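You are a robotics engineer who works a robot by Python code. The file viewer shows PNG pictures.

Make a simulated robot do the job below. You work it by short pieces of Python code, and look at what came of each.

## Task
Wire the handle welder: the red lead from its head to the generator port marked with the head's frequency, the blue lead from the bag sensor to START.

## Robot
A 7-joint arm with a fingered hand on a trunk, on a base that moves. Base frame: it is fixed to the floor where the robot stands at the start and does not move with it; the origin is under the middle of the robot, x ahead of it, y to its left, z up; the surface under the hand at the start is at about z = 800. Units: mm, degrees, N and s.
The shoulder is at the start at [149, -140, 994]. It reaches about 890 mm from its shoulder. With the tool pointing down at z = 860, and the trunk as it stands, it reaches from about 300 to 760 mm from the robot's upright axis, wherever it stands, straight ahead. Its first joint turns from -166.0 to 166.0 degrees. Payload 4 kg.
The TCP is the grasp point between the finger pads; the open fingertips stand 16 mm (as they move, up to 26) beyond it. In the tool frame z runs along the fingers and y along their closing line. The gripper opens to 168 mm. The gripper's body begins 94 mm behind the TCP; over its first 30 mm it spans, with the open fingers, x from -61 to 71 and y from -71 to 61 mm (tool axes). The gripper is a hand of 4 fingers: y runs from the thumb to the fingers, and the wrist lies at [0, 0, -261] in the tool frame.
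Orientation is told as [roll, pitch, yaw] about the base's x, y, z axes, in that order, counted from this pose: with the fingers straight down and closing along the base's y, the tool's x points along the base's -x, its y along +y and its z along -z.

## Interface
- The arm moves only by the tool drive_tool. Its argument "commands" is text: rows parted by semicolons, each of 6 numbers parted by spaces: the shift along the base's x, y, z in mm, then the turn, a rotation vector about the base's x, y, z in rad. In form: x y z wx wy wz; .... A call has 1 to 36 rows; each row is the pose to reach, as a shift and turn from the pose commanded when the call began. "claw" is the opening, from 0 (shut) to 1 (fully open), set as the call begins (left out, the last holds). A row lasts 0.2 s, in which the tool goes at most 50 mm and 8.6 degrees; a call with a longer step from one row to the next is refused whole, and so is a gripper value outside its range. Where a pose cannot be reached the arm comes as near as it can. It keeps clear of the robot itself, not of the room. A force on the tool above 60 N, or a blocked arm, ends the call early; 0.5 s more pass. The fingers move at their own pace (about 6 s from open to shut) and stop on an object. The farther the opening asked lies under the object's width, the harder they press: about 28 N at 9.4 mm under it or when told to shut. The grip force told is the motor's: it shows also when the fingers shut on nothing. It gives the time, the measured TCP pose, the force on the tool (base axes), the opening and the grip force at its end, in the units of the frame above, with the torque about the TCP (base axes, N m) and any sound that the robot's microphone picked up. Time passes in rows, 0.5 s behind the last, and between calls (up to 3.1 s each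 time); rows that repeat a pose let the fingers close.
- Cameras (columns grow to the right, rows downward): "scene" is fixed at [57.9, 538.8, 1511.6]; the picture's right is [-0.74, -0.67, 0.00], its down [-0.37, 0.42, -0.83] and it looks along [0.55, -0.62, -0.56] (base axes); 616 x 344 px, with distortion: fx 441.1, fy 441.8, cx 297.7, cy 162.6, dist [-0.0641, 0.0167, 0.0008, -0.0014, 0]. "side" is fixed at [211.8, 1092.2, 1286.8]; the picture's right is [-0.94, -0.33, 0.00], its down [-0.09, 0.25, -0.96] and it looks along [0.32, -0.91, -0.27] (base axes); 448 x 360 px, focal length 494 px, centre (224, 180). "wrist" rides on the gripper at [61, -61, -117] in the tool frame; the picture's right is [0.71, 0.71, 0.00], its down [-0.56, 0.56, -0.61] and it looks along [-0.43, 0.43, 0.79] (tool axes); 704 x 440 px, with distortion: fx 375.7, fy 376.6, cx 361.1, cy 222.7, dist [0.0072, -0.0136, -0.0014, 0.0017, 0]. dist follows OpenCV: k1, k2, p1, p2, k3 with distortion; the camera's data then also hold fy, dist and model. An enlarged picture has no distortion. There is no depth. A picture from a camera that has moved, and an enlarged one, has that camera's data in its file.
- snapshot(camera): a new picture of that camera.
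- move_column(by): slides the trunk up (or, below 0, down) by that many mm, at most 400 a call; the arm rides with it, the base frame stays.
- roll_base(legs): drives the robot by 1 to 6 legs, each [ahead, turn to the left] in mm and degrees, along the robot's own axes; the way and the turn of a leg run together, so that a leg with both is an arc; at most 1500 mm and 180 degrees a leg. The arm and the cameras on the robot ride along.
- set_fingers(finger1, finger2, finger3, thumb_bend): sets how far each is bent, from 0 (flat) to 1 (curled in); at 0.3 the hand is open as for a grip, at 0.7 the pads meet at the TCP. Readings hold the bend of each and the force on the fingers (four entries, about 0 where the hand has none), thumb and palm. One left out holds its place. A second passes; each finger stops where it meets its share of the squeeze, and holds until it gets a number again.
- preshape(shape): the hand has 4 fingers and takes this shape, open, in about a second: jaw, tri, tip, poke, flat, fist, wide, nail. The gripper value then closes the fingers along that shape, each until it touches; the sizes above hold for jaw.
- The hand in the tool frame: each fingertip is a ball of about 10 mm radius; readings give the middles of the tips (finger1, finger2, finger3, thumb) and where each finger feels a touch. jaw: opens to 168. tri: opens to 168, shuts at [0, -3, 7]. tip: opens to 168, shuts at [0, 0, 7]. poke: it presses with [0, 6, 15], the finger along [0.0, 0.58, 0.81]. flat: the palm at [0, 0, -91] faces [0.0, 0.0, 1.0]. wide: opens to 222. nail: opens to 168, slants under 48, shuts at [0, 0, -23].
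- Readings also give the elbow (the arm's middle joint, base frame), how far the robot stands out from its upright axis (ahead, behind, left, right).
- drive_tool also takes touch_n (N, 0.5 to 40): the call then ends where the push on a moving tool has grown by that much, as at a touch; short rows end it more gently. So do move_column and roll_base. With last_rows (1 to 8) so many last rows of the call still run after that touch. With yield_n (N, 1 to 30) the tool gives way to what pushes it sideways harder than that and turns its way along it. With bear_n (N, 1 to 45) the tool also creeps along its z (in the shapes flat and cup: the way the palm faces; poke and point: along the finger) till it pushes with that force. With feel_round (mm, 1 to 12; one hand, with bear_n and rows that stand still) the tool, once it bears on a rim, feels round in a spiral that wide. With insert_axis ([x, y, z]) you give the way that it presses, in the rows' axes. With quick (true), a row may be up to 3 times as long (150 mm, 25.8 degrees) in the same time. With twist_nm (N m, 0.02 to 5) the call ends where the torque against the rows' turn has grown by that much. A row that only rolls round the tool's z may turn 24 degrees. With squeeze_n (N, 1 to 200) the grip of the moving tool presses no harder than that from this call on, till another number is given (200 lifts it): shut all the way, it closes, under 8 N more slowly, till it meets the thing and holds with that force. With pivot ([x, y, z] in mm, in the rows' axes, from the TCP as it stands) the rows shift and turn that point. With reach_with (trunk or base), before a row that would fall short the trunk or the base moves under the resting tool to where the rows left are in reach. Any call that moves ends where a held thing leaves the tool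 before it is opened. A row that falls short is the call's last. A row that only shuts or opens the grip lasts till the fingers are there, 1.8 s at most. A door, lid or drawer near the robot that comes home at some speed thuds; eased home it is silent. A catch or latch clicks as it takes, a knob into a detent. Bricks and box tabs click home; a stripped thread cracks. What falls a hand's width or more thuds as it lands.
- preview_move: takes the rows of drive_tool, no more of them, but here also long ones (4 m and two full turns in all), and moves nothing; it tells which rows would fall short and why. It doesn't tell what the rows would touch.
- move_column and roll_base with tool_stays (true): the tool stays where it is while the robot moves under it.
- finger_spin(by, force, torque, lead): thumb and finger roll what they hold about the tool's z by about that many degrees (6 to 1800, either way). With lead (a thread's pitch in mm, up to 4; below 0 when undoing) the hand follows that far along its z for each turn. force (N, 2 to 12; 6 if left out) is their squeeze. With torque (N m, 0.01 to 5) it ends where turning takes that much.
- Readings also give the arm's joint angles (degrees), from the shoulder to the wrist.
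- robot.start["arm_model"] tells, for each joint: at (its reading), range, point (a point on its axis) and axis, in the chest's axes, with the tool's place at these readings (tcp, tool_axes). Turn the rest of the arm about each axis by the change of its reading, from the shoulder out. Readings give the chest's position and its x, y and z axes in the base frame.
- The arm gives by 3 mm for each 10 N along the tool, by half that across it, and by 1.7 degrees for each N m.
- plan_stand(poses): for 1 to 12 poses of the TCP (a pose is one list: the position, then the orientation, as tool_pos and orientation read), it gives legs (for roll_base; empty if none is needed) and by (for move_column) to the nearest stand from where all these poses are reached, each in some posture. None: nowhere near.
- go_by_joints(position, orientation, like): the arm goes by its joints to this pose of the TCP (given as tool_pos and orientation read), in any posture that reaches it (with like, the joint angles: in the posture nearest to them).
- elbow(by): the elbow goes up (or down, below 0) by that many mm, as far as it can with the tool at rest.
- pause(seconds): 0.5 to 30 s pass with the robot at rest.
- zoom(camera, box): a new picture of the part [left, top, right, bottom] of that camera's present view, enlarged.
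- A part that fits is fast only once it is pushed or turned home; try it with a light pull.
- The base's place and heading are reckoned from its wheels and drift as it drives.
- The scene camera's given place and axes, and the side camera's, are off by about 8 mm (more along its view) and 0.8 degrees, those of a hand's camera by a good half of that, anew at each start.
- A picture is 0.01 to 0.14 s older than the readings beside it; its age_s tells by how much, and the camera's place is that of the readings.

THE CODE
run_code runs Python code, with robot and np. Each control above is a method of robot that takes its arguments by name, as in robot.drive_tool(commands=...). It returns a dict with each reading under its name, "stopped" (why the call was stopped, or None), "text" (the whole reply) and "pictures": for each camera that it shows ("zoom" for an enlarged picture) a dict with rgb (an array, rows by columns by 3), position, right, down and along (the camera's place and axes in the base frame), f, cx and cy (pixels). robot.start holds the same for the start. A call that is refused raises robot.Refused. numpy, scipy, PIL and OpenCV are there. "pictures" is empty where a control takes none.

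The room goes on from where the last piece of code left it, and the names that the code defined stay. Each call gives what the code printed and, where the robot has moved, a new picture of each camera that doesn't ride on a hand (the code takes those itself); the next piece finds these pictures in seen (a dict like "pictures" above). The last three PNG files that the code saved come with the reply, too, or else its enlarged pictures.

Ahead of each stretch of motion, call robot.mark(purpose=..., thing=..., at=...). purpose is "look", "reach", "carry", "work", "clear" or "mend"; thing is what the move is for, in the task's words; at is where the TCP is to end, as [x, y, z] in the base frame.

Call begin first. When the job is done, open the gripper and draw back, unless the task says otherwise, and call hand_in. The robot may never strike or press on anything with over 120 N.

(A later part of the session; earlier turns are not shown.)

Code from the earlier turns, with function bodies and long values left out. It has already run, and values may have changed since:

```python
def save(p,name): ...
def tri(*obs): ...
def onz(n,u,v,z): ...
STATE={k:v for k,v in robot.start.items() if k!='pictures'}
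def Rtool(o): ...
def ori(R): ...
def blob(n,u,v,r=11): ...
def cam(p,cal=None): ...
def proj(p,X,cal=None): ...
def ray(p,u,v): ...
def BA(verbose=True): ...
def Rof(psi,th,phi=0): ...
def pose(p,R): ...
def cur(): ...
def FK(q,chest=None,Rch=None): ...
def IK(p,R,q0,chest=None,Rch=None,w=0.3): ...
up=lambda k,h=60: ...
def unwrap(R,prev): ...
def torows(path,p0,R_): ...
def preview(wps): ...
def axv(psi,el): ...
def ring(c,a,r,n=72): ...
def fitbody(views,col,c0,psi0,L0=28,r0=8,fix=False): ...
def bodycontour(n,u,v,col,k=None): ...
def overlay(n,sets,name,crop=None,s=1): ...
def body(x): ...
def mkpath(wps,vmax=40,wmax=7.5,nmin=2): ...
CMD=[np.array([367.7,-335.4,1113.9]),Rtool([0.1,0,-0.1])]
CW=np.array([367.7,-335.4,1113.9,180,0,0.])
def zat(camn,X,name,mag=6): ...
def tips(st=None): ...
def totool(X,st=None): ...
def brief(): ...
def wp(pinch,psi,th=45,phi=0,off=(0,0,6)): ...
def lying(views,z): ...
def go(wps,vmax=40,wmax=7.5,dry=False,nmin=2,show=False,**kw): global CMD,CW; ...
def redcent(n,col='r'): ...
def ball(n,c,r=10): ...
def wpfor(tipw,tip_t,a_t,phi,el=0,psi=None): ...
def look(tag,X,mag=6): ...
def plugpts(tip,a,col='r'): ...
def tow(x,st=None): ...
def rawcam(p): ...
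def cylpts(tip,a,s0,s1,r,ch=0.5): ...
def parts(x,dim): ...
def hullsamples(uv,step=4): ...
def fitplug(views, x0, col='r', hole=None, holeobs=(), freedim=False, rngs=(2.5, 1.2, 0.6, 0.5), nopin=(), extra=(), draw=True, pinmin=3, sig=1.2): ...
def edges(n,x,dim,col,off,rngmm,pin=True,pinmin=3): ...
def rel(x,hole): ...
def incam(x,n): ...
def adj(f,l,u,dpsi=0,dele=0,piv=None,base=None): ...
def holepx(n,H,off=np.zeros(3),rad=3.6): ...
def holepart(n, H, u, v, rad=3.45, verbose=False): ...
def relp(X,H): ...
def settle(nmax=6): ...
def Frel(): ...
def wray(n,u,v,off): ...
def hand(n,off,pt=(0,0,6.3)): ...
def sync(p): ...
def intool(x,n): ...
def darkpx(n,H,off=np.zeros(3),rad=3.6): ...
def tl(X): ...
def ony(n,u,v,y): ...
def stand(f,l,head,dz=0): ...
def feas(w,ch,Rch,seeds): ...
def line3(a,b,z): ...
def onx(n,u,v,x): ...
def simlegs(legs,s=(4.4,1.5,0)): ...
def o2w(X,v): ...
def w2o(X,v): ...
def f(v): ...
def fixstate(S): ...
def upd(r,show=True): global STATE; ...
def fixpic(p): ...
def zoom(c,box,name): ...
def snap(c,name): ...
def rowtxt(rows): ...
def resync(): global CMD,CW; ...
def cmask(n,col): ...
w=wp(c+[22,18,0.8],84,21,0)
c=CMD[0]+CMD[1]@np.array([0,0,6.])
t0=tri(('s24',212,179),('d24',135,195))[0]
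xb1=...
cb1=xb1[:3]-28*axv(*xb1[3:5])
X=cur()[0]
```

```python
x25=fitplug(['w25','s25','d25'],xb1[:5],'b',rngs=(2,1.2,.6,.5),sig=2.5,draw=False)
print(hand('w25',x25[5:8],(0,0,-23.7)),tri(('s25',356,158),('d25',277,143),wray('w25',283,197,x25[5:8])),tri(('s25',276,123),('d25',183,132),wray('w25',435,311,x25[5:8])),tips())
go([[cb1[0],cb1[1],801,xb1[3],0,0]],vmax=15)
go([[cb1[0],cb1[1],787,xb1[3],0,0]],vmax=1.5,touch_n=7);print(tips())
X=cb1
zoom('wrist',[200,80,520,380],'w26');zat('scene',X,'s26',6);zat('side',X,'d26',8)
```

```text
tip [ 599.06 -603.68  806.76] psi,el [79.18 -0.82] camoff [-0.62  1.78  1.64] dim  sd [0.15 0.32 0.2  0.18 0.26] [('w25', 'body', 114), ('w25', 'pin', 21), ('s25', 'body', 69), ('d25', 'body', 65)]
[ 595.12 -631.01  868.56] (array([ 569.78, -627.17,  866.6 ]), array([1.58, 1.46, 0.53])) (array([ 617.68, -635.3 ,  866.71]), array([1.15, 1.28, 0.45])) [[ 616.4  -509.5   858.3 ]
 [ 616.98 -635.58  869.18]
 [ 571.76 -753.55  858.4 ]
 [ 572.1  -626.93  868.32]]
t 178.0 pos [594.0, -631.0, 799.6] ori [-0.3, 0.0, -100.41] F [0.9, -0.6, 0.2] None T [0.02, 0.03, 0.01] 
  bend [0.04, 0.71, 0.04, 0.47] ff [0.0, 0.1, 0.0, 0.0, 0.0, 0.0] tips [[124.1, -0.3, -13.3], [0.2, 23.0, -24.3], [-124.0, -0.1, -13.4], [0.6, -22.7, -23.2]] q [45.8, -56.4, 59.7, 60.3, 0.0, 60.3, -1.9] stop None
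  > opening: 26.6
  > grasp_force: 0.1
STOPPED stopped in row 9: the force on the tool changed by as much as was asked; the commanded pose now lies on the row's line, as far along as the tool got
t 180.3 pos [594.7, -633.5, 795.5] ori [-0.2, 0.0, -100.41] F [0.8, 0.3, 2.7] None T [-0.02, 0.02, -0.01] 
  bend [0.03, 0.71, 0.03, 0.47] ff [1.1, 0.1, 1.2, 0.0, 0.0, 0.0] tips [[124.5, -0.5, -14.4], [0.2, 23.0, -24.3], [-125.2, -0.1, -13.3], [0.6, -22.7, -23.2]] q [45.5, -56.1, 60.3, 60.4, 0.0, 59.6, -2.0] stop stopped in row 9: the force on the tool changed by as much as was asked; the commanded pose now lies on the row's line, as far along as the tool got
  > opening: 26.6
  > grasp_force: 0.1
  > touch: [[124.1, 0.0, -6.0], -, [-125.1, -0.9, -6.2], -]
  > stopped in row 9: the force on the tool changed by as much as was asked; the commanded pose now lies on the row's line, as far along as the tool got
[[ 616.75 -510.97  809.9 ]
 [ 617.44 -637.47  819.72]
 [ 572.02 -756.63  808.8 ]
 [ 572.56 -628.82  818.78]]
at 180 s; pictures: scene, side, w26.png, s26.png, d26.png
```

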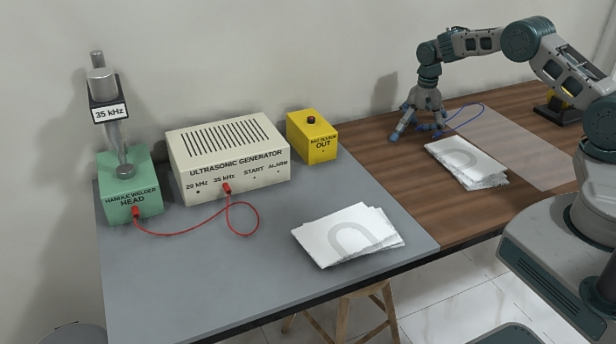

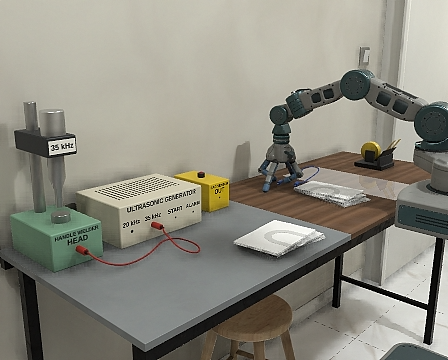

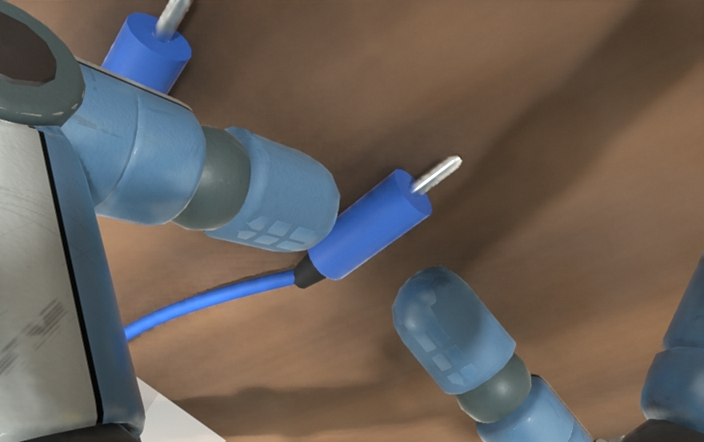

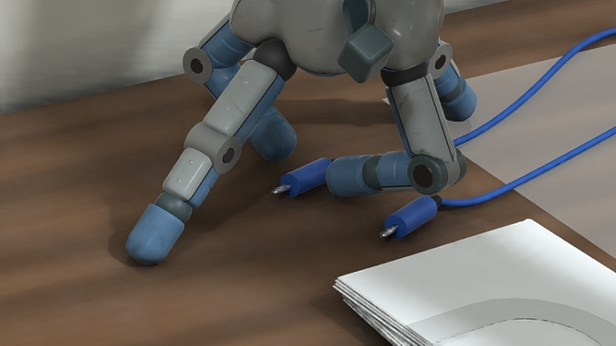

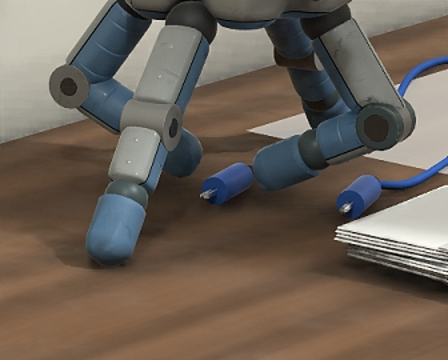

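```python
sync([594.2,-631.8,795.2])
go([[cb1[0],cb1[1],858,79.4,0,0]],vmax=25)
upd(robot.preshape(shape='tip'),False);brief()
robot.mark(purpose='reach',thing='blue lead plug',at=[float(cb1[0]),float(cb1[1]),818.0])
go([[cb1[0],cb1[1],831,79.4,0,0]],vmax=3,claw=23/168,nmin=25);print(tips())
X=cb1
zoom('wrist',[260,100,460,300],'w27');zat('scene',X,'s27',8);zat('side',X,'d27',10)
```

```text
t 181.6 pos [594.9, -629.7, 856.6] ori [0.2, -0.2, -100.61] F [-0.8, 0.7, 0.4] None T [-0.02, 0.01, -0.02] 
  bend [0.04, 0.71, 0.04, 0.47] ff [0.1, 0.0, 0.1, 0.0, 0.1, 0.0] tips [[123.2, 0.4, -12.6], [0.2, 23.0, -24.3], [-123.6, -0.2, -12.4], [0.6, -22.7, -23.2]] q [45.2, -56.2, 52.6, 61.6, 0.7, 65.6, -2.2] stop None
  > opening: 26.6
  > grasp_force: 0.1
t 182.5 pos [595.0, -629.6, 856.2] ori [0.1, -0.2, -100.61] F [0.2, 1.3, -0.1] None T [0.01, -0.02, 0.05] 
  bend [0.04, 0.32, 0.04, 0.3] ff [0.0, 0.1, 0.0, 0.1, 0.0, 0.0] tips [[123.2, 0.4, -12.6], [0.5, 87.3, 8.3], [-123.6, -0.2, -12.4], [0.4, -91.3, 7.2]] q [45.2, -56.2, 52.7, 61.6, 0.7, 65.6, -2.2] stop None
  > opening: 165.5
  > grasp_force: 0.2
t 190.2 pos [592.7, -630.0, 829.1] ori [0.1, -0.2, -100.61] F [-0.5, -0.3, 0.2] None T [0.0, 0.01, 0.01] 
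  bend [0.04, 0.65, 0.04, 0.64] ff [0.0, 0.0, 0.1, 0.0, 0.0, 0.0] tips [[123.2, 0.4, -12.6], [-0.7, 20.8, 6.8], [-123.6, -0.2, -12.4], [0.1, -20.5, 5.8]] q [45.2, -56.1, 55.3, 62.5, 0.6, 62.1, -2.2] stop None
  > opening: 22.9
  > grasp_force: 0.0
[[ 615.76 -508.93  841.27]
 [ 613.02 -634.54  822.34]
 [ 569.73 -751.4   841.93]
 [ 572.58 -626.15  823.26]]
at 190 s; pictures: scene, side, w27.png, s27.png, d27.png
```

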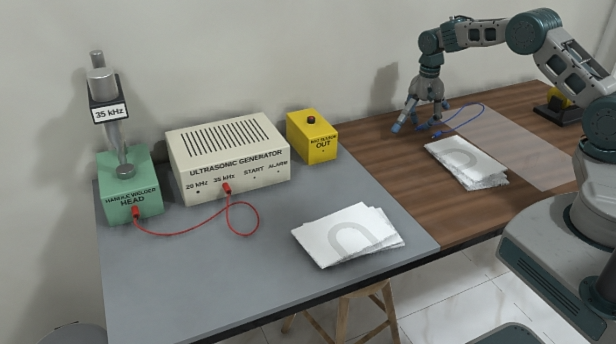

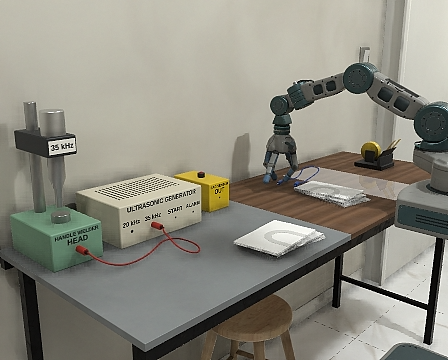

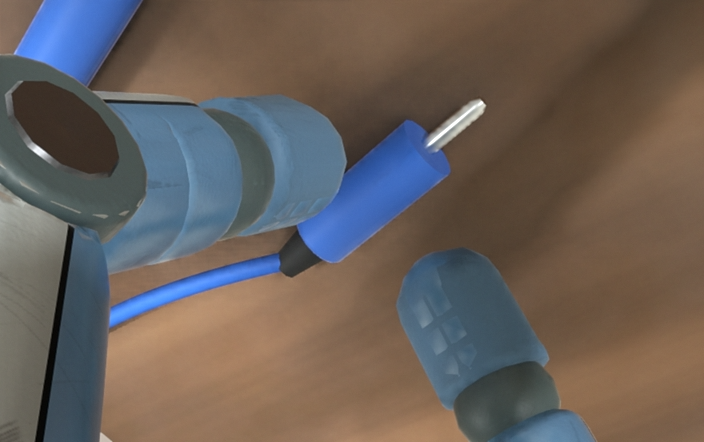

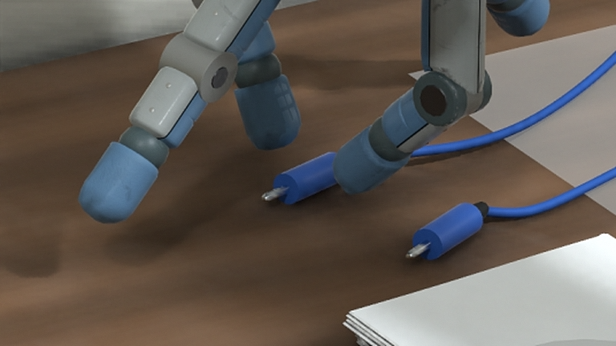

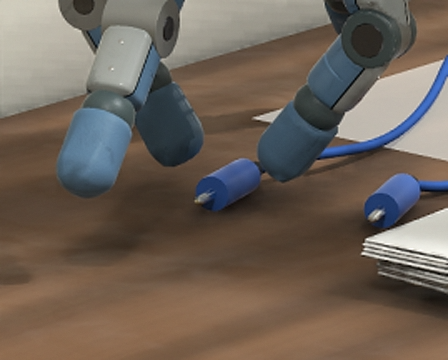

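```python
x27=fitplug(['w27','s27','d27'],xb1[:5],'b',rngs=(2,1.2,.6,.5),sig=2.5,draw=False)
th_=tri(('s27',358,169),('d27',285,154),wray('w27',282,160,x27[5:8]));f2_=tri(('s27',273,124),('d27',174,138),wray('w27',450,300,x27[5:8]))
c=(th_[0]+f2_[0])/2;print(th_,f2_,c,hand('w27',x27[5:8]),cb1)
d=np.clip((cb1-c)[:2],-2,2)
go([CW+[d[0],d[1],-13,0,0,0]],vmax=2.5,touch_n=4)
def hold(n=4,**kw):
    r=upd(robot.drive_tool(commands='; '.join(['0 0 0 0 0 0']*n),**kw),False);brief();return r
hold(8,claw=0,squeeze_n=4,bear_n=3);print(tips())
zoom('wrist',[260,100,460,300],'w28');zat('scene',X,'s28',8);zat('side',X,'d28',10)
```

```text
tip [ 598.96 -603.29  807.18] psi,el [79.26 -0.33] camoff [-0.02  1.86  2.37] dim  sd [0.14 0.31 0.17 0.18 0.21] [('w27', 'body', 93), ('w27', 'pin', 20), ('s27', 'body', 74), ('d27', 'body', 84)]
(array([ 572.12, -625.95,  821.69]), array([0.27, 0.17, 0.12])) (array([ 614.98, -634.44,  821.96]), array([0.29, 0.24, 0.32])) [ 593.55 -630.2   821.82] [ 594.21 -629.78  823.46] [ 593.62 -630.58  807.38]
STOPPED stopped in row 7: the force on the tool changed by as much as was asked; the commanded pose now lies on the row's line, as far along as the tool got
t 192.4 pos [594.5, -631.3, 817.4] ori [0.1, -0.2, -100.61] F [-0.4, 0.9, -0.3] None T [0.04, -0.02, 0.0] 
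  bend [0.04, 0.65, 0.04, 0.64] ff [0.0, 0.1, 0.1, 0.0, 0.4, 0.0] tips [[123.2, 0.4, -12.6], [0.2, 20.7, 5.7], [-123.6, -0.2, -12.4], [0.1, -20.5, 5.8]] q [44.9, -55.7, 56.5, 62.6, 0.6, 60.7, -2.2] stop stopped in row 7: the force on the tool changed by as much as was asked; the commanded pose now lies on the row's line, as far along as the tool got
  > opening: 23.9
  > grasp_force: 0.0
  > touch: [-, -, -, [5.9, -20.5, 17.9]]
  > stopped in row 7: the force on the tool changed by as much as was asked; the commanded pose now lies on the row's line, as far along as the tool got
t 194.9 pos [594.2, -631.8, 817.1] ori [0.2, -0.2, -100.61] F [1.0, 0.3, 3.6] [0.34, 0.23, 2.71] T [-0.01, -0.06, -0.04] 
  bend [0.19, 0.68, 0.19, 0.68] ff [0.1, 5.7, 0.0, 0.1, 4.4, 0.1] tips [[106.6, -0.1, 0.0], [-0.2, 12.6, 5.9], [-107.0, -0.2, 0.0], [0.1, -12.9, 5.5]] q [44.9, -55.7, 56.5, 62.7, 0.6, 60.6, -2.3] stop None
  > opening: 9.7
  > grasp_force: 3.8
  > touch: [-, [0.9, 8.0, 10.8], -, [1.5, -7.1, 9.3]]
[[ 613.73 -527.    816.73]
 [ 606.56 -634.34  811.24]
 [ 574.3  -736.93  817.47]
 [ 581.55 -629.35  811.55]]
at 195 s; pictures: scene, side, w28.png, s28.png, d28.png
```

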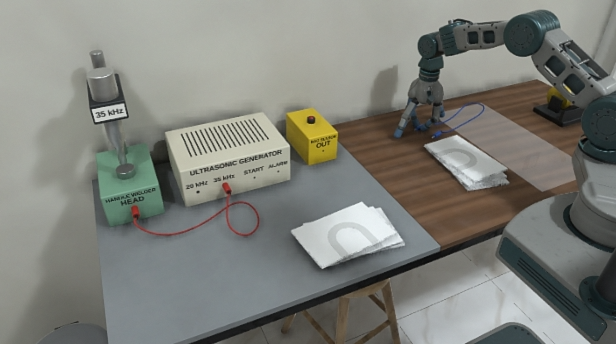

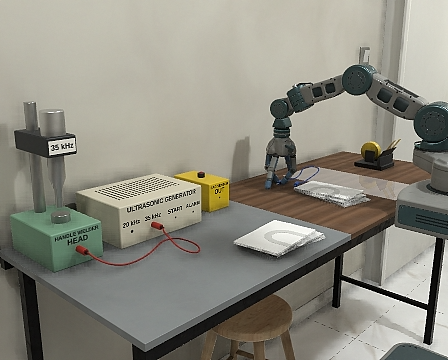

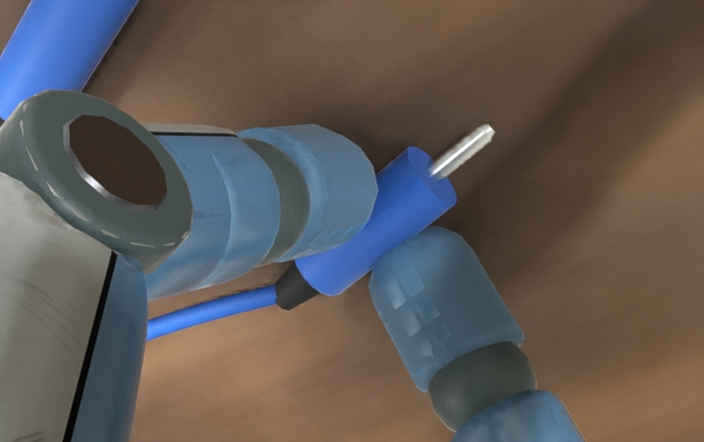

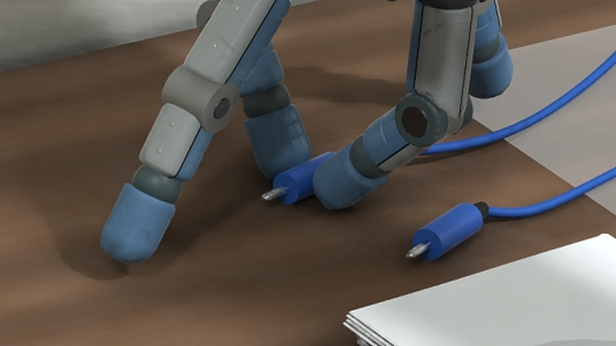

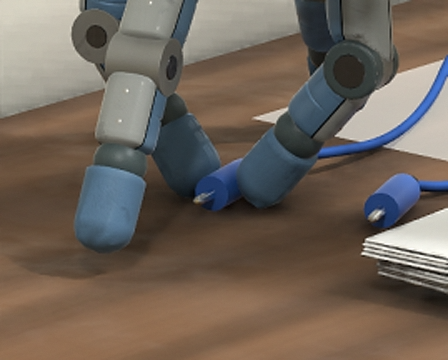

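```python
sync([594.3,-631.5,816.6])
robot.mark(purpose='carry',thing='blue lead plug',at=[505,-560,839])
go([CW+[0,0,36,0,0,0]],vmax=6);print(tips())
X=tips()[[1,3]].mean(0)
zoom('wrist',[260,100,460,300],'w29');zat('scene',X+[-40,0,-10],'s29',6);zat('side',X+[-40,0,-10],'d29',8)
```

```text
t 196.8 pos [592.7, -631.1, 853.2] ori [-0.1, 0.0, -100.51] F [-0.1, -0.5, -0.1] None T [-0.01, 0.0, 0.0] 
  bend [0.19, 0.68, 0.19, 0.68] ff [0.0, 3.5, 0.0, 0.0, 3.3, 0.1] tips [[106.6, -0.1, 0.0], [-0.2, 12.6, 5.9], [-107.0, -0.2, 0.0], [0.1, -12.9, 5.5]] q [44.1, -54.6, 52.7, 62.5, 0.0, 65.0, -2.1] stop None
  > opening: 9.4
  > grasp_force: 3.8
  > touch: [-, [-0.8, 5.8, 9.4], -, [0.1, -5.5, 9.5]]
[[ 612.05 -526.27  853.2 ]
 [ 605.04 -633.59  847.28]
 [ 572.99 -736.27  853.2 ]
 [ 580.03 -628.65  847.72]]
at 197 s; pictures: scene, side, w29.png, s29.png, d29.png
```

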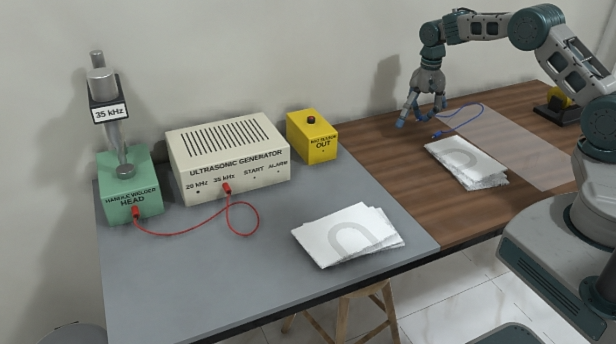

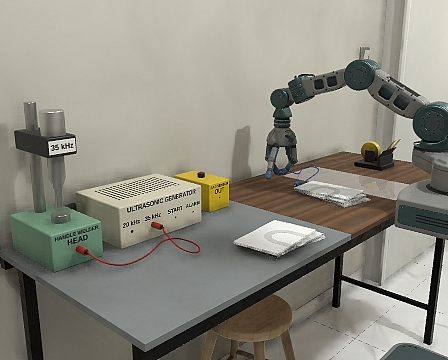

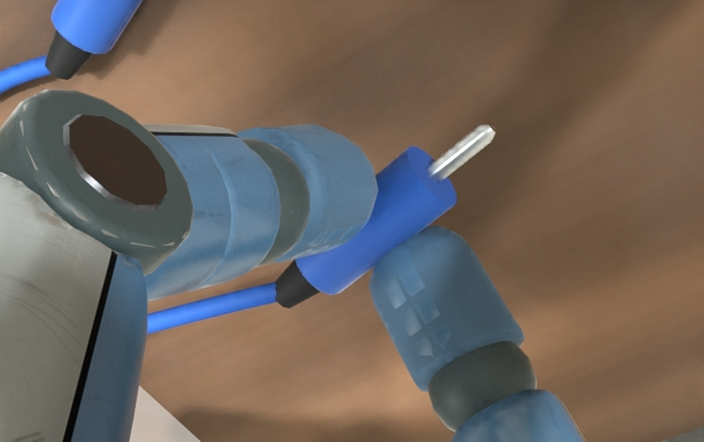

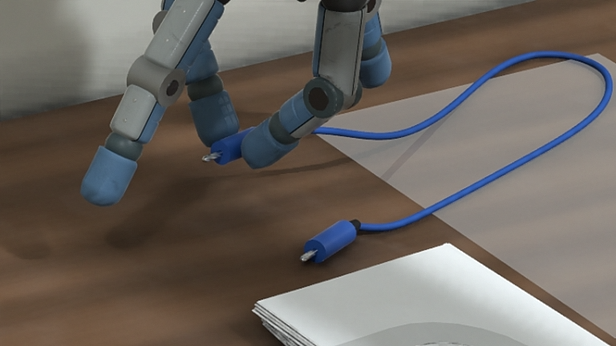

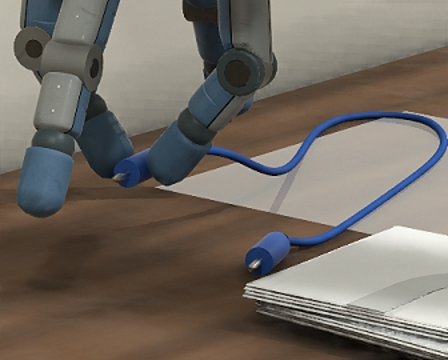

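```python
A,eA=tri(('s29',254,303),('d29',246,284));B,eB=tri(('s29',446,244),('d29',397,227));print(A,eA,B,eB)
A=onz('s29',254,303,821.6);B=onz('s29',446,244,821.6);print(A,B,np.degrees(np.arctan2(*(A-B)[1::-1])))
x29=fitplug(['w29','s29','d29'],np.r_[tri(('s29',203,158),('d29',114,179))[0],79,0],'b',rngs=(0,2,1.2,.6,.5),extra=[('s29',203,158,0),('d29',114,179,0),('w29',490,130,0)],sig=2.5,draw=False)
print(intool(x29,'w29'),(x29[:3]-CMD[0])@CMD[1])
EP=np.degrees(np.arctan2(*(A-B)[1::-1]));EF=axv(EP,0);EL=np.array([-EF[1],EF[0],0])
for s_ in (35,):
  c=A-s_*EF+6*EL+[0,0,8]
  for th,ph in [(30,18),(35,18),(40,18),(43,14)]:
    ws=[wp(c+[0,0,50],EP,th,ph),wp(c,EP,th,ph),wp(c,EP+5,th,ph)]
    print(th,ph,preview([(w[:3],Rof(*w[3:])) for w in ws])['text'][:150])
zat('scene',(A+B)/2,'s30',9);zat('side',(A+B)/2,'d30',12);snap('wrist','w30')
```

```text
[ 522.2  -524.39  822.03] [0.01 0.01] [ 477.65 -642.91  821.12] [0.23 0.23]
[ 522.48 -525.05  821.6 ] [ 477.63 -642.29  821.6 ] 69.06692827827057
tip [ 598.42 -602.7   842.26] psi,el [78.96  0.67] camoff [-0.68  2.46  3.3 ] dim  sd [0.18 0.4  0.21 0.31 0.36] [('w29', 'body', 77), ('w29', 'pin', 21), ('s29', 'body', 44), ('d29', 'body', 41)]
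(array([26.93,  1.01, 11.99]), array([ 1.  ,  0.01, -0.01])) [29.07 -1.25 10.34]
30 18 every row is in reach
fingertips at the last pose, as now bent (base frame): [[550.0, -471.0, 884.0], [520.0, -555.0, 824.0], [468.0, -640.0, 782.0], 
35 18 every row is in reach
fingertips at the last pose, as now bent (base frame): [[551.0, -476.0, 892.0], [520.0, -555.0, 824.0], [466.0, -635.0, 775.0], 
40 18 every row is in reach
fingertips at the last pose, as now bent (base frame): [[551.0, -483.0, 898.0], [520.0, -555.0, 824.0], [466.0, -629.0, 767.0], 
43 14 every row is in reach
fingertips at the last pose, as now bent (base frame): [[546.0, -486.0, 904.0], [520.0, -555.0, 825.0], [470.0, -626.0, 762.0],
at 197 s; pictures: scene, side, s30.png, d30.png, w30.png
```

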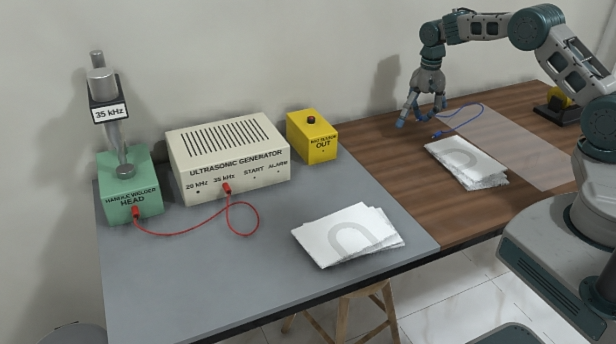

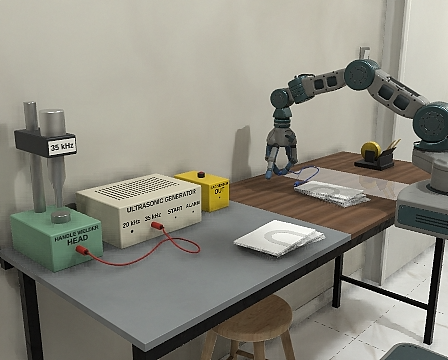

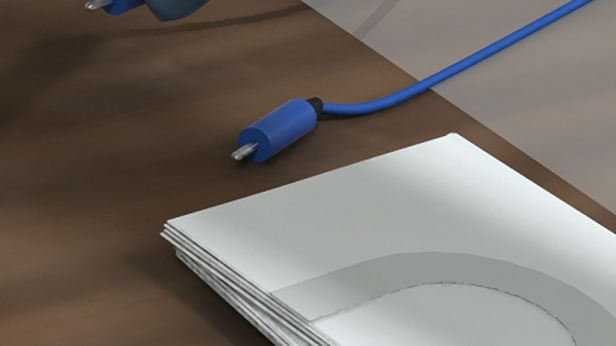

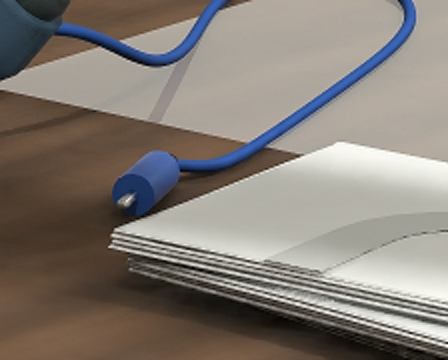

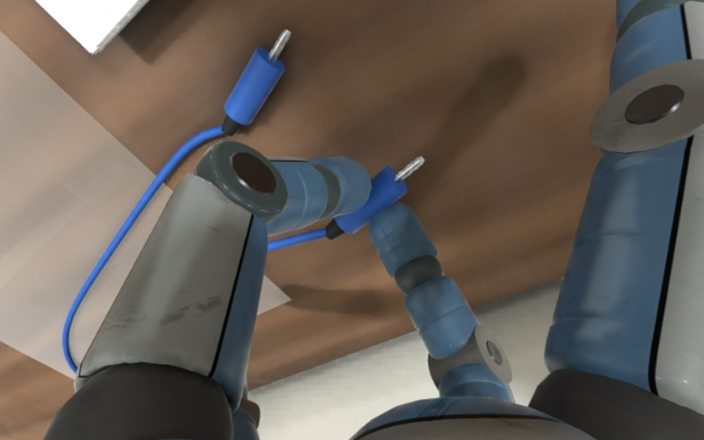

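```python
c=A-52*EF+9.5*EL;print(c)
robot.mark(purpose='carry',thing='blue lead plug',at=[float(c[0]),float(c[1]),838.5])
go([[c[0]+8,c[1]-5,853,EP+1,0,0],[c[0],c[1],843,EP,0,0]],vmax=16,wmax=4)
go([[c[0],c[1],837.6,EP,0,0]],vmax=1.0,touch_n=2.5)
print(tips())
X=tips()[[1,3]].mean(0)
zoom('wrist',[230,70,530,330],'w31');zat('scene',X,'s31',8);zat('side',X,'d31',10)
```

```text
[ 495.02 -570.22  821.6 ]
t 199.5 pos [493.6, -568.8, 841.4] ori [-0.1, 0.1, -110.91] F [-0.8, 0.0, -0.7] None T [0.03, 0.0, -0.01] 
  bend [0.19, 0.68, 0.19, 0.68] ff [0.0, 3.5, 0.0, 0.1, 3.3, 0.1] tips [[106.6, -0.1, 0.0], [-0.2, 12.6, 5.9], [-107.0, -0.2, 0.0], [0.1, -12.9, 5.5]] q [60.1, -78.2, 38.9, 89.5, -0.4, 51.5, 16.2] stop None
  > opening: 9.4
  > grasp_force: 3.8
  > touch: [-, [0.3, 6.3, 7.9], -, [0.5, -5.5, 9.1]]
STOPPED stopped in row 7: the force on the tool changed by as much as was asked; the commanded pose now lies on the row's line, as far along as the tool got
t 201.6 pos [494.6, -568.7, 838.6] ori [0.2, 0.1, -111.01] F [-0.6, 0.2, 0.6] None T [-0.01, -0.01, -0.01] 
  bend [0.19, 0.68, 0.19, 0.68] ff [0.1, 4.0, 0.1, 0.0, 3.7, 0.0] tips [[106.6, -0.1, 0.0], [-0.2, 12.6, 5.9], [-107.0, -0.2, 0.0], [0.1, -12.9, 5.5]] q [60.2, -78.3, 39.2, 89.8, -0.1, 50.7, 16.2] stop stopped in row 7: the force on the tool changed by as much as was asked; the commanded pose now lies on the row's line, as far along as the tool got
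  > opening: 9.4
  > grasp_force: 3.8
  > touch: [-, [-0.5, 5.9, 8.5], -, [0.6, -5.7, 8.9]]
  > stopped in row 7: the force on the tool changed by as much as was asked; the commanded pose now lies on the row's line, as far along as the tool got
[[ 532.73 -469.15  838.79]
 [ 506.31 -573.4   832.74]
 [ 456.05 -668.51  838.41]
 [ 482.61 -563.98  833.06]]
at 202 s; pictures: scene, side, w31.png, s31.png, d31.png
```

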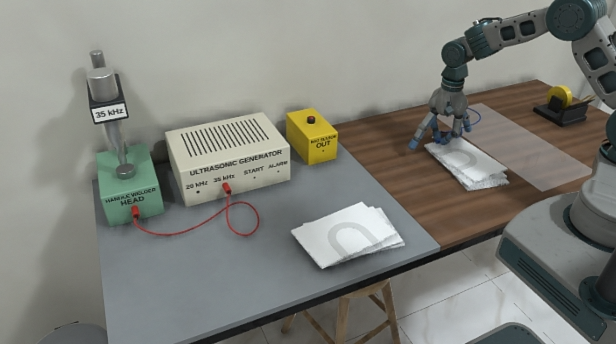

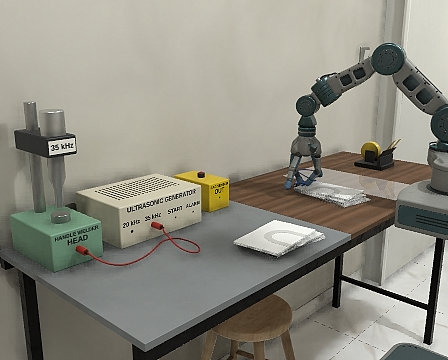

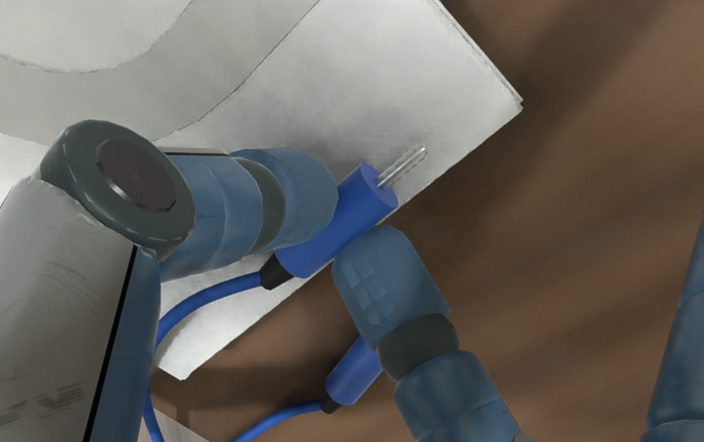

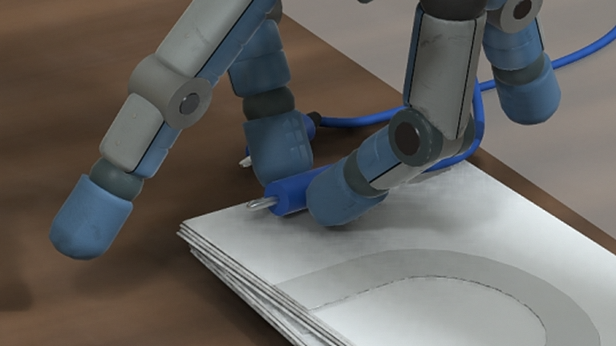

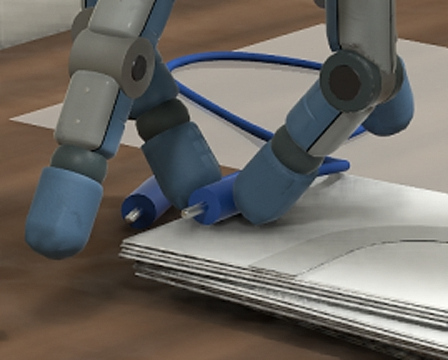

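```python
robot.mark(purpose='clear',thing='blue lead plug',at=[495,-570,880])
hold(2,claw=21/168)
zoom('wrist',[230,70,530,330],'w31');zat('scene',X,'s31',8);zat('side',X,'d31',10)
```

```text
t 202.8 pos [494.6, -568.8, 838.5] ori [0.1, 0.1, -111.01] F [-0.2, 0.4, -0.1] [0.24, 0.16, 1.26] T [-0.03, 0.0, 0.04] 
  bend [0.19, 0.66, 0.19, 0.64] ff [0.0, 0.0, 0.1, 0.0, 0.3, 0.0] tips [[106.6, -0.1, 0.0], [0.1, 19.9, 7.1], [-107.0, -0.2, 0.0], [0.1, -19.5, 6.3]] q [60.2, -78.3, 39.3, 89.8, -0.1, 50.7, 16.2] stop None
  > opening: 21.3
  > grasp_force: 0.1
  > touch: [-, -, -, [-2.7, -20.4, 17.1]]
at 203 s; pictures: scene, side, w31.png, s31.png, d31.png
```

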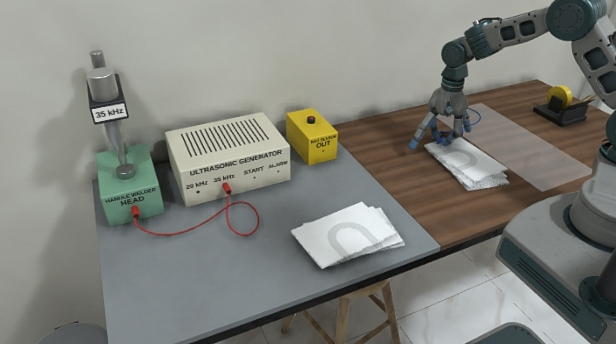

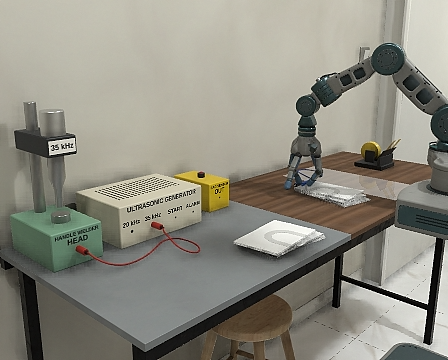

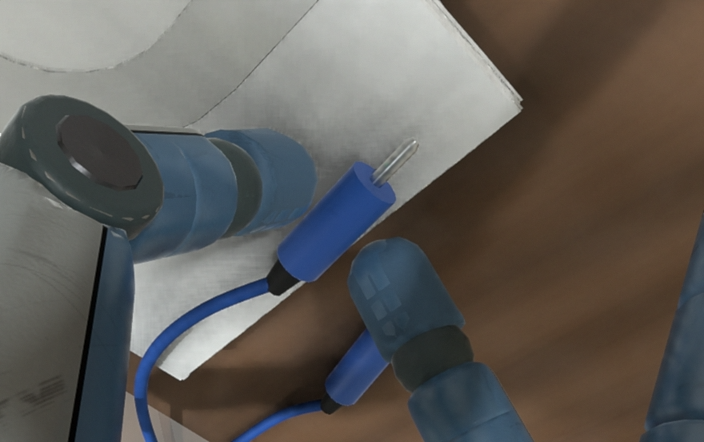

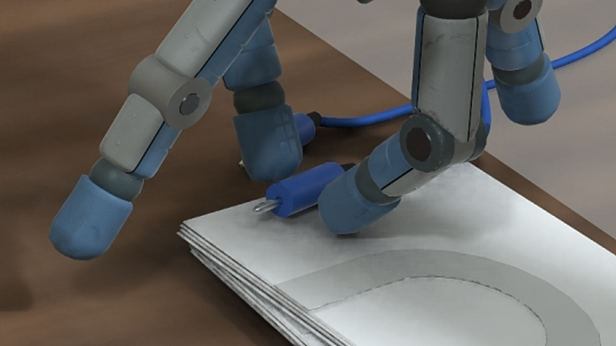

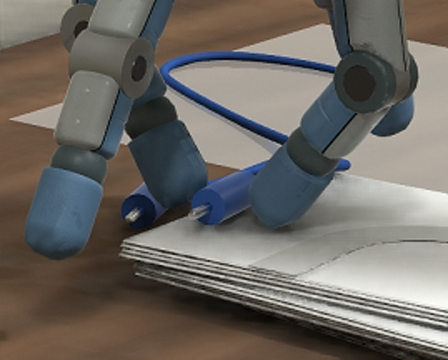

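```python
x31=fitplug(['w31','s31','d31'],np.r_[tri(('s31',254,210),('d31',192,214))[0],77,0],'b',rngs=(0,2,1.2,.6,.5),extra=[('s31',254,210,0),('d31',192,214,0),('w31',415,143,0)],sig=2.5,draw=False)
cp=x31[:3]-30*axv(*x31[3:5]);print(cp,'inside',(cp-A)@EL)
go([CW+[0,0,38,0,0,0]],vmax=18)
upd(robot.set_fingers(finger1=0.0,finger3=1.0,finger2=0.62,thumb_bend=0.62),False);brief()
w=wp(cp+[0,0,30],x31[3],38,16)
robot.mark(purpose='reach',thing='blue lead plug',at=[float(v) for v in w[:3]-[0,0,28]])
go([w],vmax=5,wmax=3.2)
zoom('wrist',[230,50,530,310],'w32');zat('scene',cp+[0,0,15],'s32',7);zat('side',cp+[0,0,15],'d32',9);print(tips())
```

```text
tip [ 501.4  -540.33  828.69] psi,el [75.63 -0.22] camoff [-1.21  5.36  2.23] dim  sd [0.19 0.4  0.25 0.24 0.28] [('w31', 'body', 104), ('w31', 'pin', 19), ('s31', 'body', 77), ('d31', 'body', 66)]
[ 493.96 -569.39  828.81] inside 10.792019947214309
t 203.9 pos [494.4, -570.1, 876.8] ori [-0.3, -0.0, -111.01] F [0.2, -0.2, -0.7] None T [0.0, -0.02, -0.02] 
  bend [0.05, 0.65, 0.05, 0.65] ff [0.0, 0.0, 0.0, 0.0, 0.0, 0.0] tips [[124.4, 0.4, -12.1], [0.2, 20.0, 7.3], [-124.2, -0.6, -12.4], [0.7, -19.7, 6.9]] q [59.0, -77.0, 34.8, 88.9, -0.1, 56.6, 16.0] stop None
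  > opening: 19.9
  > grasp_force: 0.2
t 205.2 pos [494.5, -570.2, 876.3] ori [-0.3, -0.0, -111.01] F [-0.4, 0.1, -0.7] [-0.01, -0.07, -0.37] T [-0.02, -0.02, 0.03] 
  bend [0.0, 0.64, 0.13, 0.63] ff [0.0, 0.0, 0.0, 0.0, 0.1, 0.0] tips [[125.8, -0.6, -14.0], [0.1, 21.6, 7.4], [-113.8, 0.0, -4.1], [0.3, -26.5, 7.2]] q [59.0, -77.0, 34.8, 88.9, -0.1, 56.6, 16.0] stop None
  > opening: 115.2
  > grasp_force: 0.0
t 208.8 pos [494.1, -579.4, 869.1] ori [-19.2, 34.0, -115.51] F [3.0, -4.2, 16.4] None T [-1.38, 0.3, 0.33] 
  bend [0.0, 0.62, 0.32, 0.62] ff [0.1, 0.0, 12.7, 0.0, 0.0, 0.0] tips [[130.7, -0.1, -19.3], [-0.6, 25.8, 6.7], [-87.4, 0.3, 9.9], [0.3, -26.5, 7.2]] q [34.2, -17.0, 57.3, 69.9, -75.4, 63.8, 46.2] stop None
  > opening: 121.6
  > grasp_force: 6.4
  > touch: [-, -, [-97.3, 4.7, 16.2], -]
[[ 542.01 -493.52  957.32]
 [ 517.45 -581.92  856.48]
 [ 462.49 -638.75  812.39]
 [ 469.02 -568.34  870.86]]
at 209 s; pictures: scene, side, w32.png, s32.png, d32.png
```

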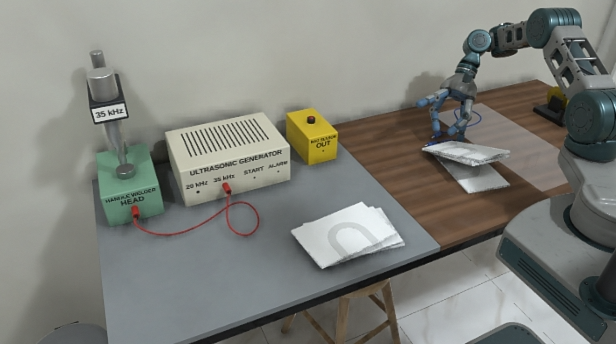

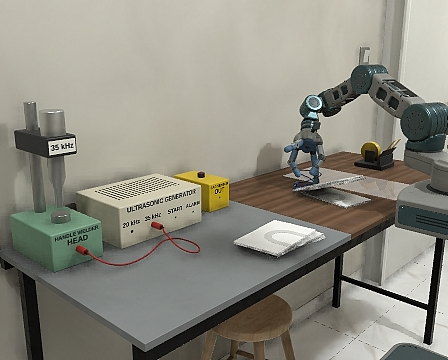

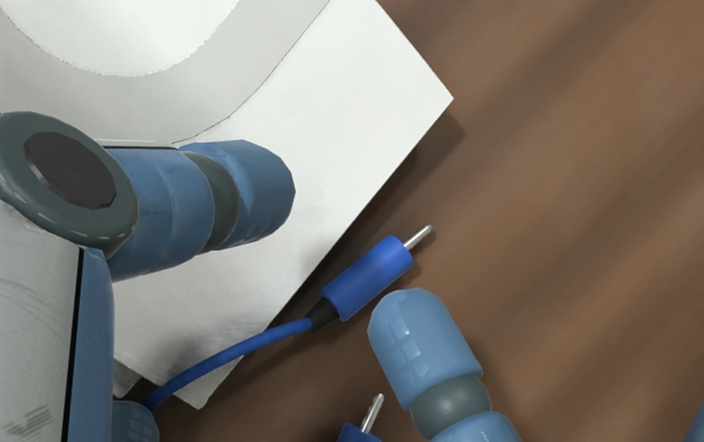

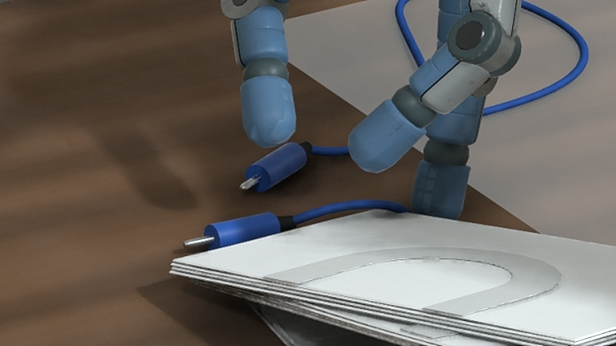

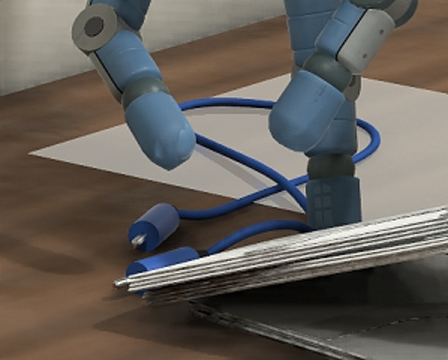

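```python
zat('scene',[440,-570,830],'s33',4);zat('side',[440,-570,830],'d33',4.5);snap('wrist','w33')
```

```text
at 209 s; pictures: s33.png, d33.png, w33.png
```

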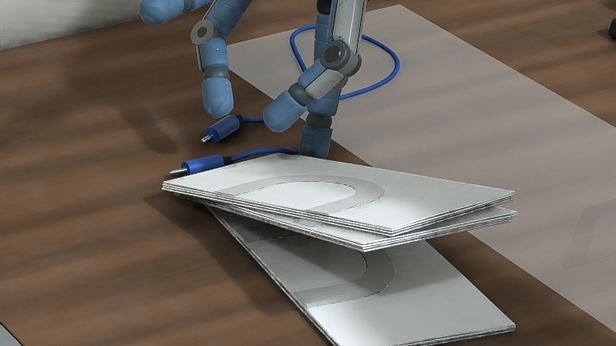

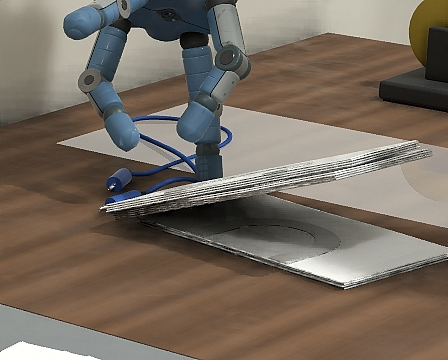

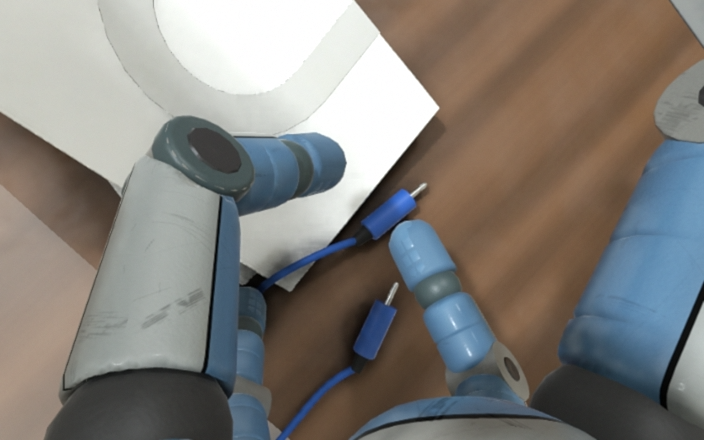

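```python
robot.mark(purpose='mend',thing='stack of bags',at=[float(v) for v in CW[:3]+[0,0,45]])
upd(robot.set_fingers(finger3=0.32),False);brief()
go([CW+[0,0,22,0,0,0]],vmax=1.0)
zat('scene',[440,-570,830],'s33',4);zat('side',[440,-570,830],'d33',4.5);snap('wrist','w33')
```

```text
t 210.2 pos [494.6, -577.1, 868.8] ori [-19.1, 34.2, -115.51] F [1.8, -4.6, 16.8] [2.66, -4.08, 15.58] T [-1.33, 0.27, 0.3] 
  bend [0.0, 0.62, 0.32, 0.62] ff [0.1, 0.1, 13.4, 0.1, 0.0, 0.0] tips [[130.7, -0.1, -19.3], [-0.6, 25.8, 6.7], [-88.9, 0.0, 9.8], [0.3, -26.5, 7.2]] q [34.2, -17.0, 57.3, 69.9, -75.5, 63.7, 46.1] stop None
  > opening: 121.6
  > grasp_force: 7.2
  > touch: [-, -, [-98.3, 4.4, 14.9], -]
t 215.7 pos [494.7, -572.7, 885.0] ori [-20.1, 36.3, -116.51] F [-0.6, -0.2, -0.5] None T [-0.05, -0.01, 0.0] 
  bend [0.0, 0.62, 0.31, 0.62] ff [0.0, 0.1, 0.0, 0.0, 0.0, 0.1] tips [[130.7, -0.1, -19.3], [-0.6, 25.8, 6.7], [-89.8, -0.1, 9.2], [0.3, -26.5, 7.2]] q [24.9, -3.4, 55.7, 71.6, -81.7, 64.8, 48.5] stop None
  > opening: 121.6
  > grasp_force: 0.0
at 216 s; pictures: scene, side, s33.png, d33.png, w33.png
```

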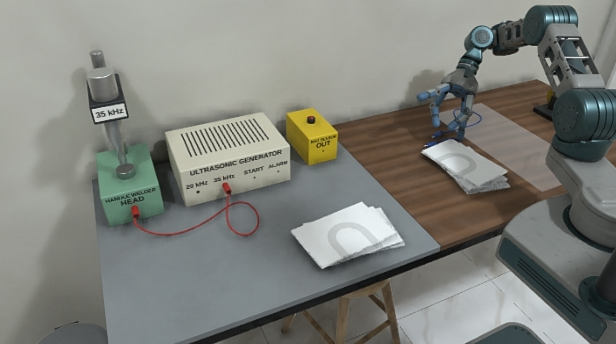

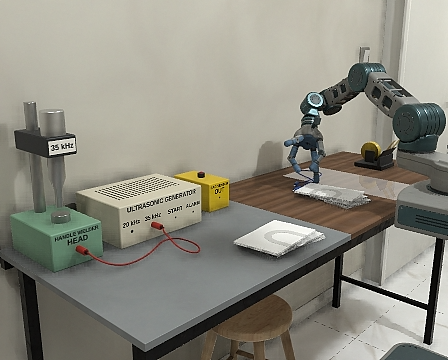

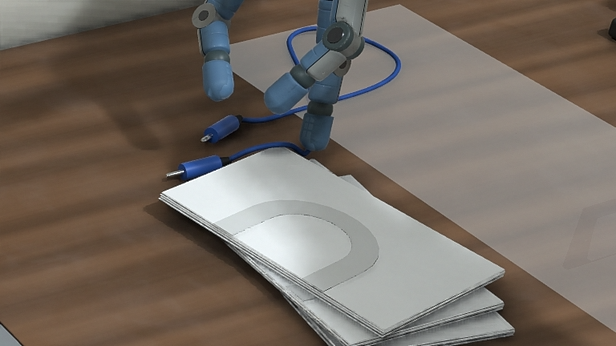

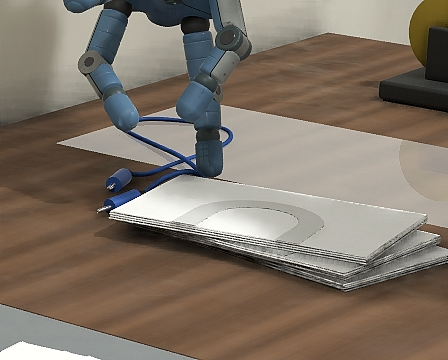

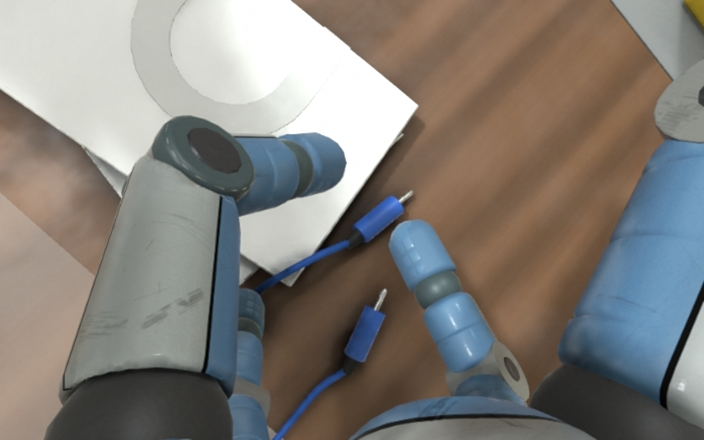

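```python
old=[onz('s0',u,v,821.6) for u,v in [(424.5,144.5),(456.5,135),(507,168),(477,185)]]
new=[onz('s33',u,v,821.6) for u,v in [(162,192),(283,144),(505,269),(383,331)]]
print(np.array(old).round(),A,B);print(np.array(new).round());print('centre shift',np.mean(new,0)-np.mean(old,0),'edge heading',np.degrees(np.arctan2(*(new[0]-new[1])[1::-1])))
zoom('wrist',[240,90,460,400],'w34');zat('scene',[520,-580,810],'s34',8);zat('side',[520,-580,810],'d34',10)
```

```text
[[ 521. -526.  822.]
 [ 475. -641.  822.]
 [ 294. -571.  822.]
 [ 324. -442.  822.]] [ 522.48 -525.05  821.6 ] [ 477.63 -642.29  821.6 ]
[[ 512. -493.  822.]
 [ 478. -615.  822.]
 [ 290. -563.  822.]
 [ 323. -439.  822.]]
centre shift [-2.82 17.9   0.  ] edge heading 74.12462630276369
at 216 s; pictures: w34.png, s34.png, d34.png
```

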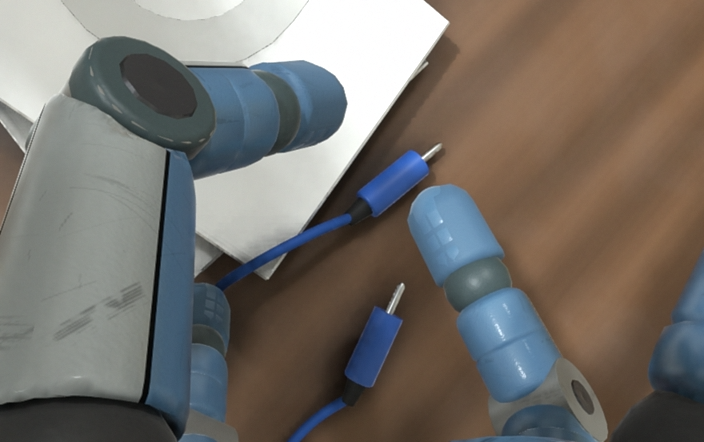

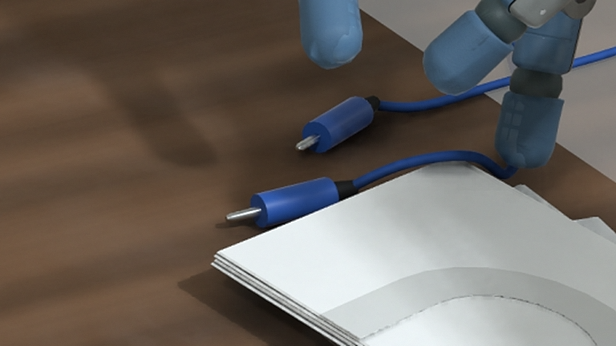

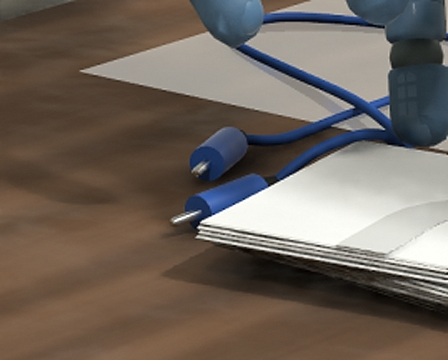

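```python
A=onz('s34',216,252,821.6);B=onz('s34',452,158,821.6)
EP=np.degrees(np.arctan2(*(A-B)[1::-1]));EF=axv(EP,0);EL=np.array([-EF[1],EF[0],0]);print(A,B,EP)
xb1=fitplug(['w34','s34','d34'],np.r_[tri(('s34',228,217),('d34',172,222))[0],60,-8],'b',rngs=(0,2.5,1.2,.6,.5),extra=[('s34',228,217,0),('d34',172,222,0),('w34',440,146,0),('w34',352,217,52),('s34',355,187,52)],sig=3)
for s_ in (0,13,28,43,53):
    X=xb1[:3]-s_*axv(*xb1[3:5]);print(s_,X,'outside',-(X-A)@EL,'along',(A-X)@EF)
xb2=fitplug(['w34','s34','d34'],np.r_[tri(('s34',299,147),('d34',194,175))[0],86,0],'b',rngs=(0,2.5,1.2,.6,.5),extra=[('s34',299,147,0),('d34',194,175,0),('w34',401,286,0),('w34',349,402,52)],sig=3,draw=False)
```

```text
[ 512.81 -491.96  821.6 ] [ 479.25 -610.72  821.6 ] 74.21877074887367
tip [ 531.97 -539.33  806.16] psi,el [57.47 -5.04] camoff [-0.54  0.4   5.32] dim  sd [0.12 0.25 0.15 0.21 0.24] [('w34', 'body', 97), ('w34', 'pin', 14), ('s34', 'body', 103), ('d34', 'body', 54)]
0 [ 531.97 -539.33  806.16] outside 31.31867858047879 along 40.37050135415465
13 [ 525.01 -550.25  807.3 ] outside 27.587522574242257 along 52.77117225599352
28 [ 516.97 -562.84  808.62] outside 23.282342567046136 along 67.07963868119214
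43 [ 508.94 -575.44  809.94] outside 18.977162559850072 along 81.38810510639074
53 [ 503.58 -583.84  810.81] outside 16.10704255505272 along 90.92708272318988
tip [ 536.26 -601.11  807.21] psi,el [83.39 -0.07] camoff [0.02 1.15 3.1 ] dim  sd [0.13 0.32 0.17 0.17 0.23] [('w34', 'body', 105), ('w34', 'pin', 20), ('s34', 'body', 90), ('d34', 'body', 68)]
at 216 s; pictures: fit0.png, fit1.png, fit2.png
```

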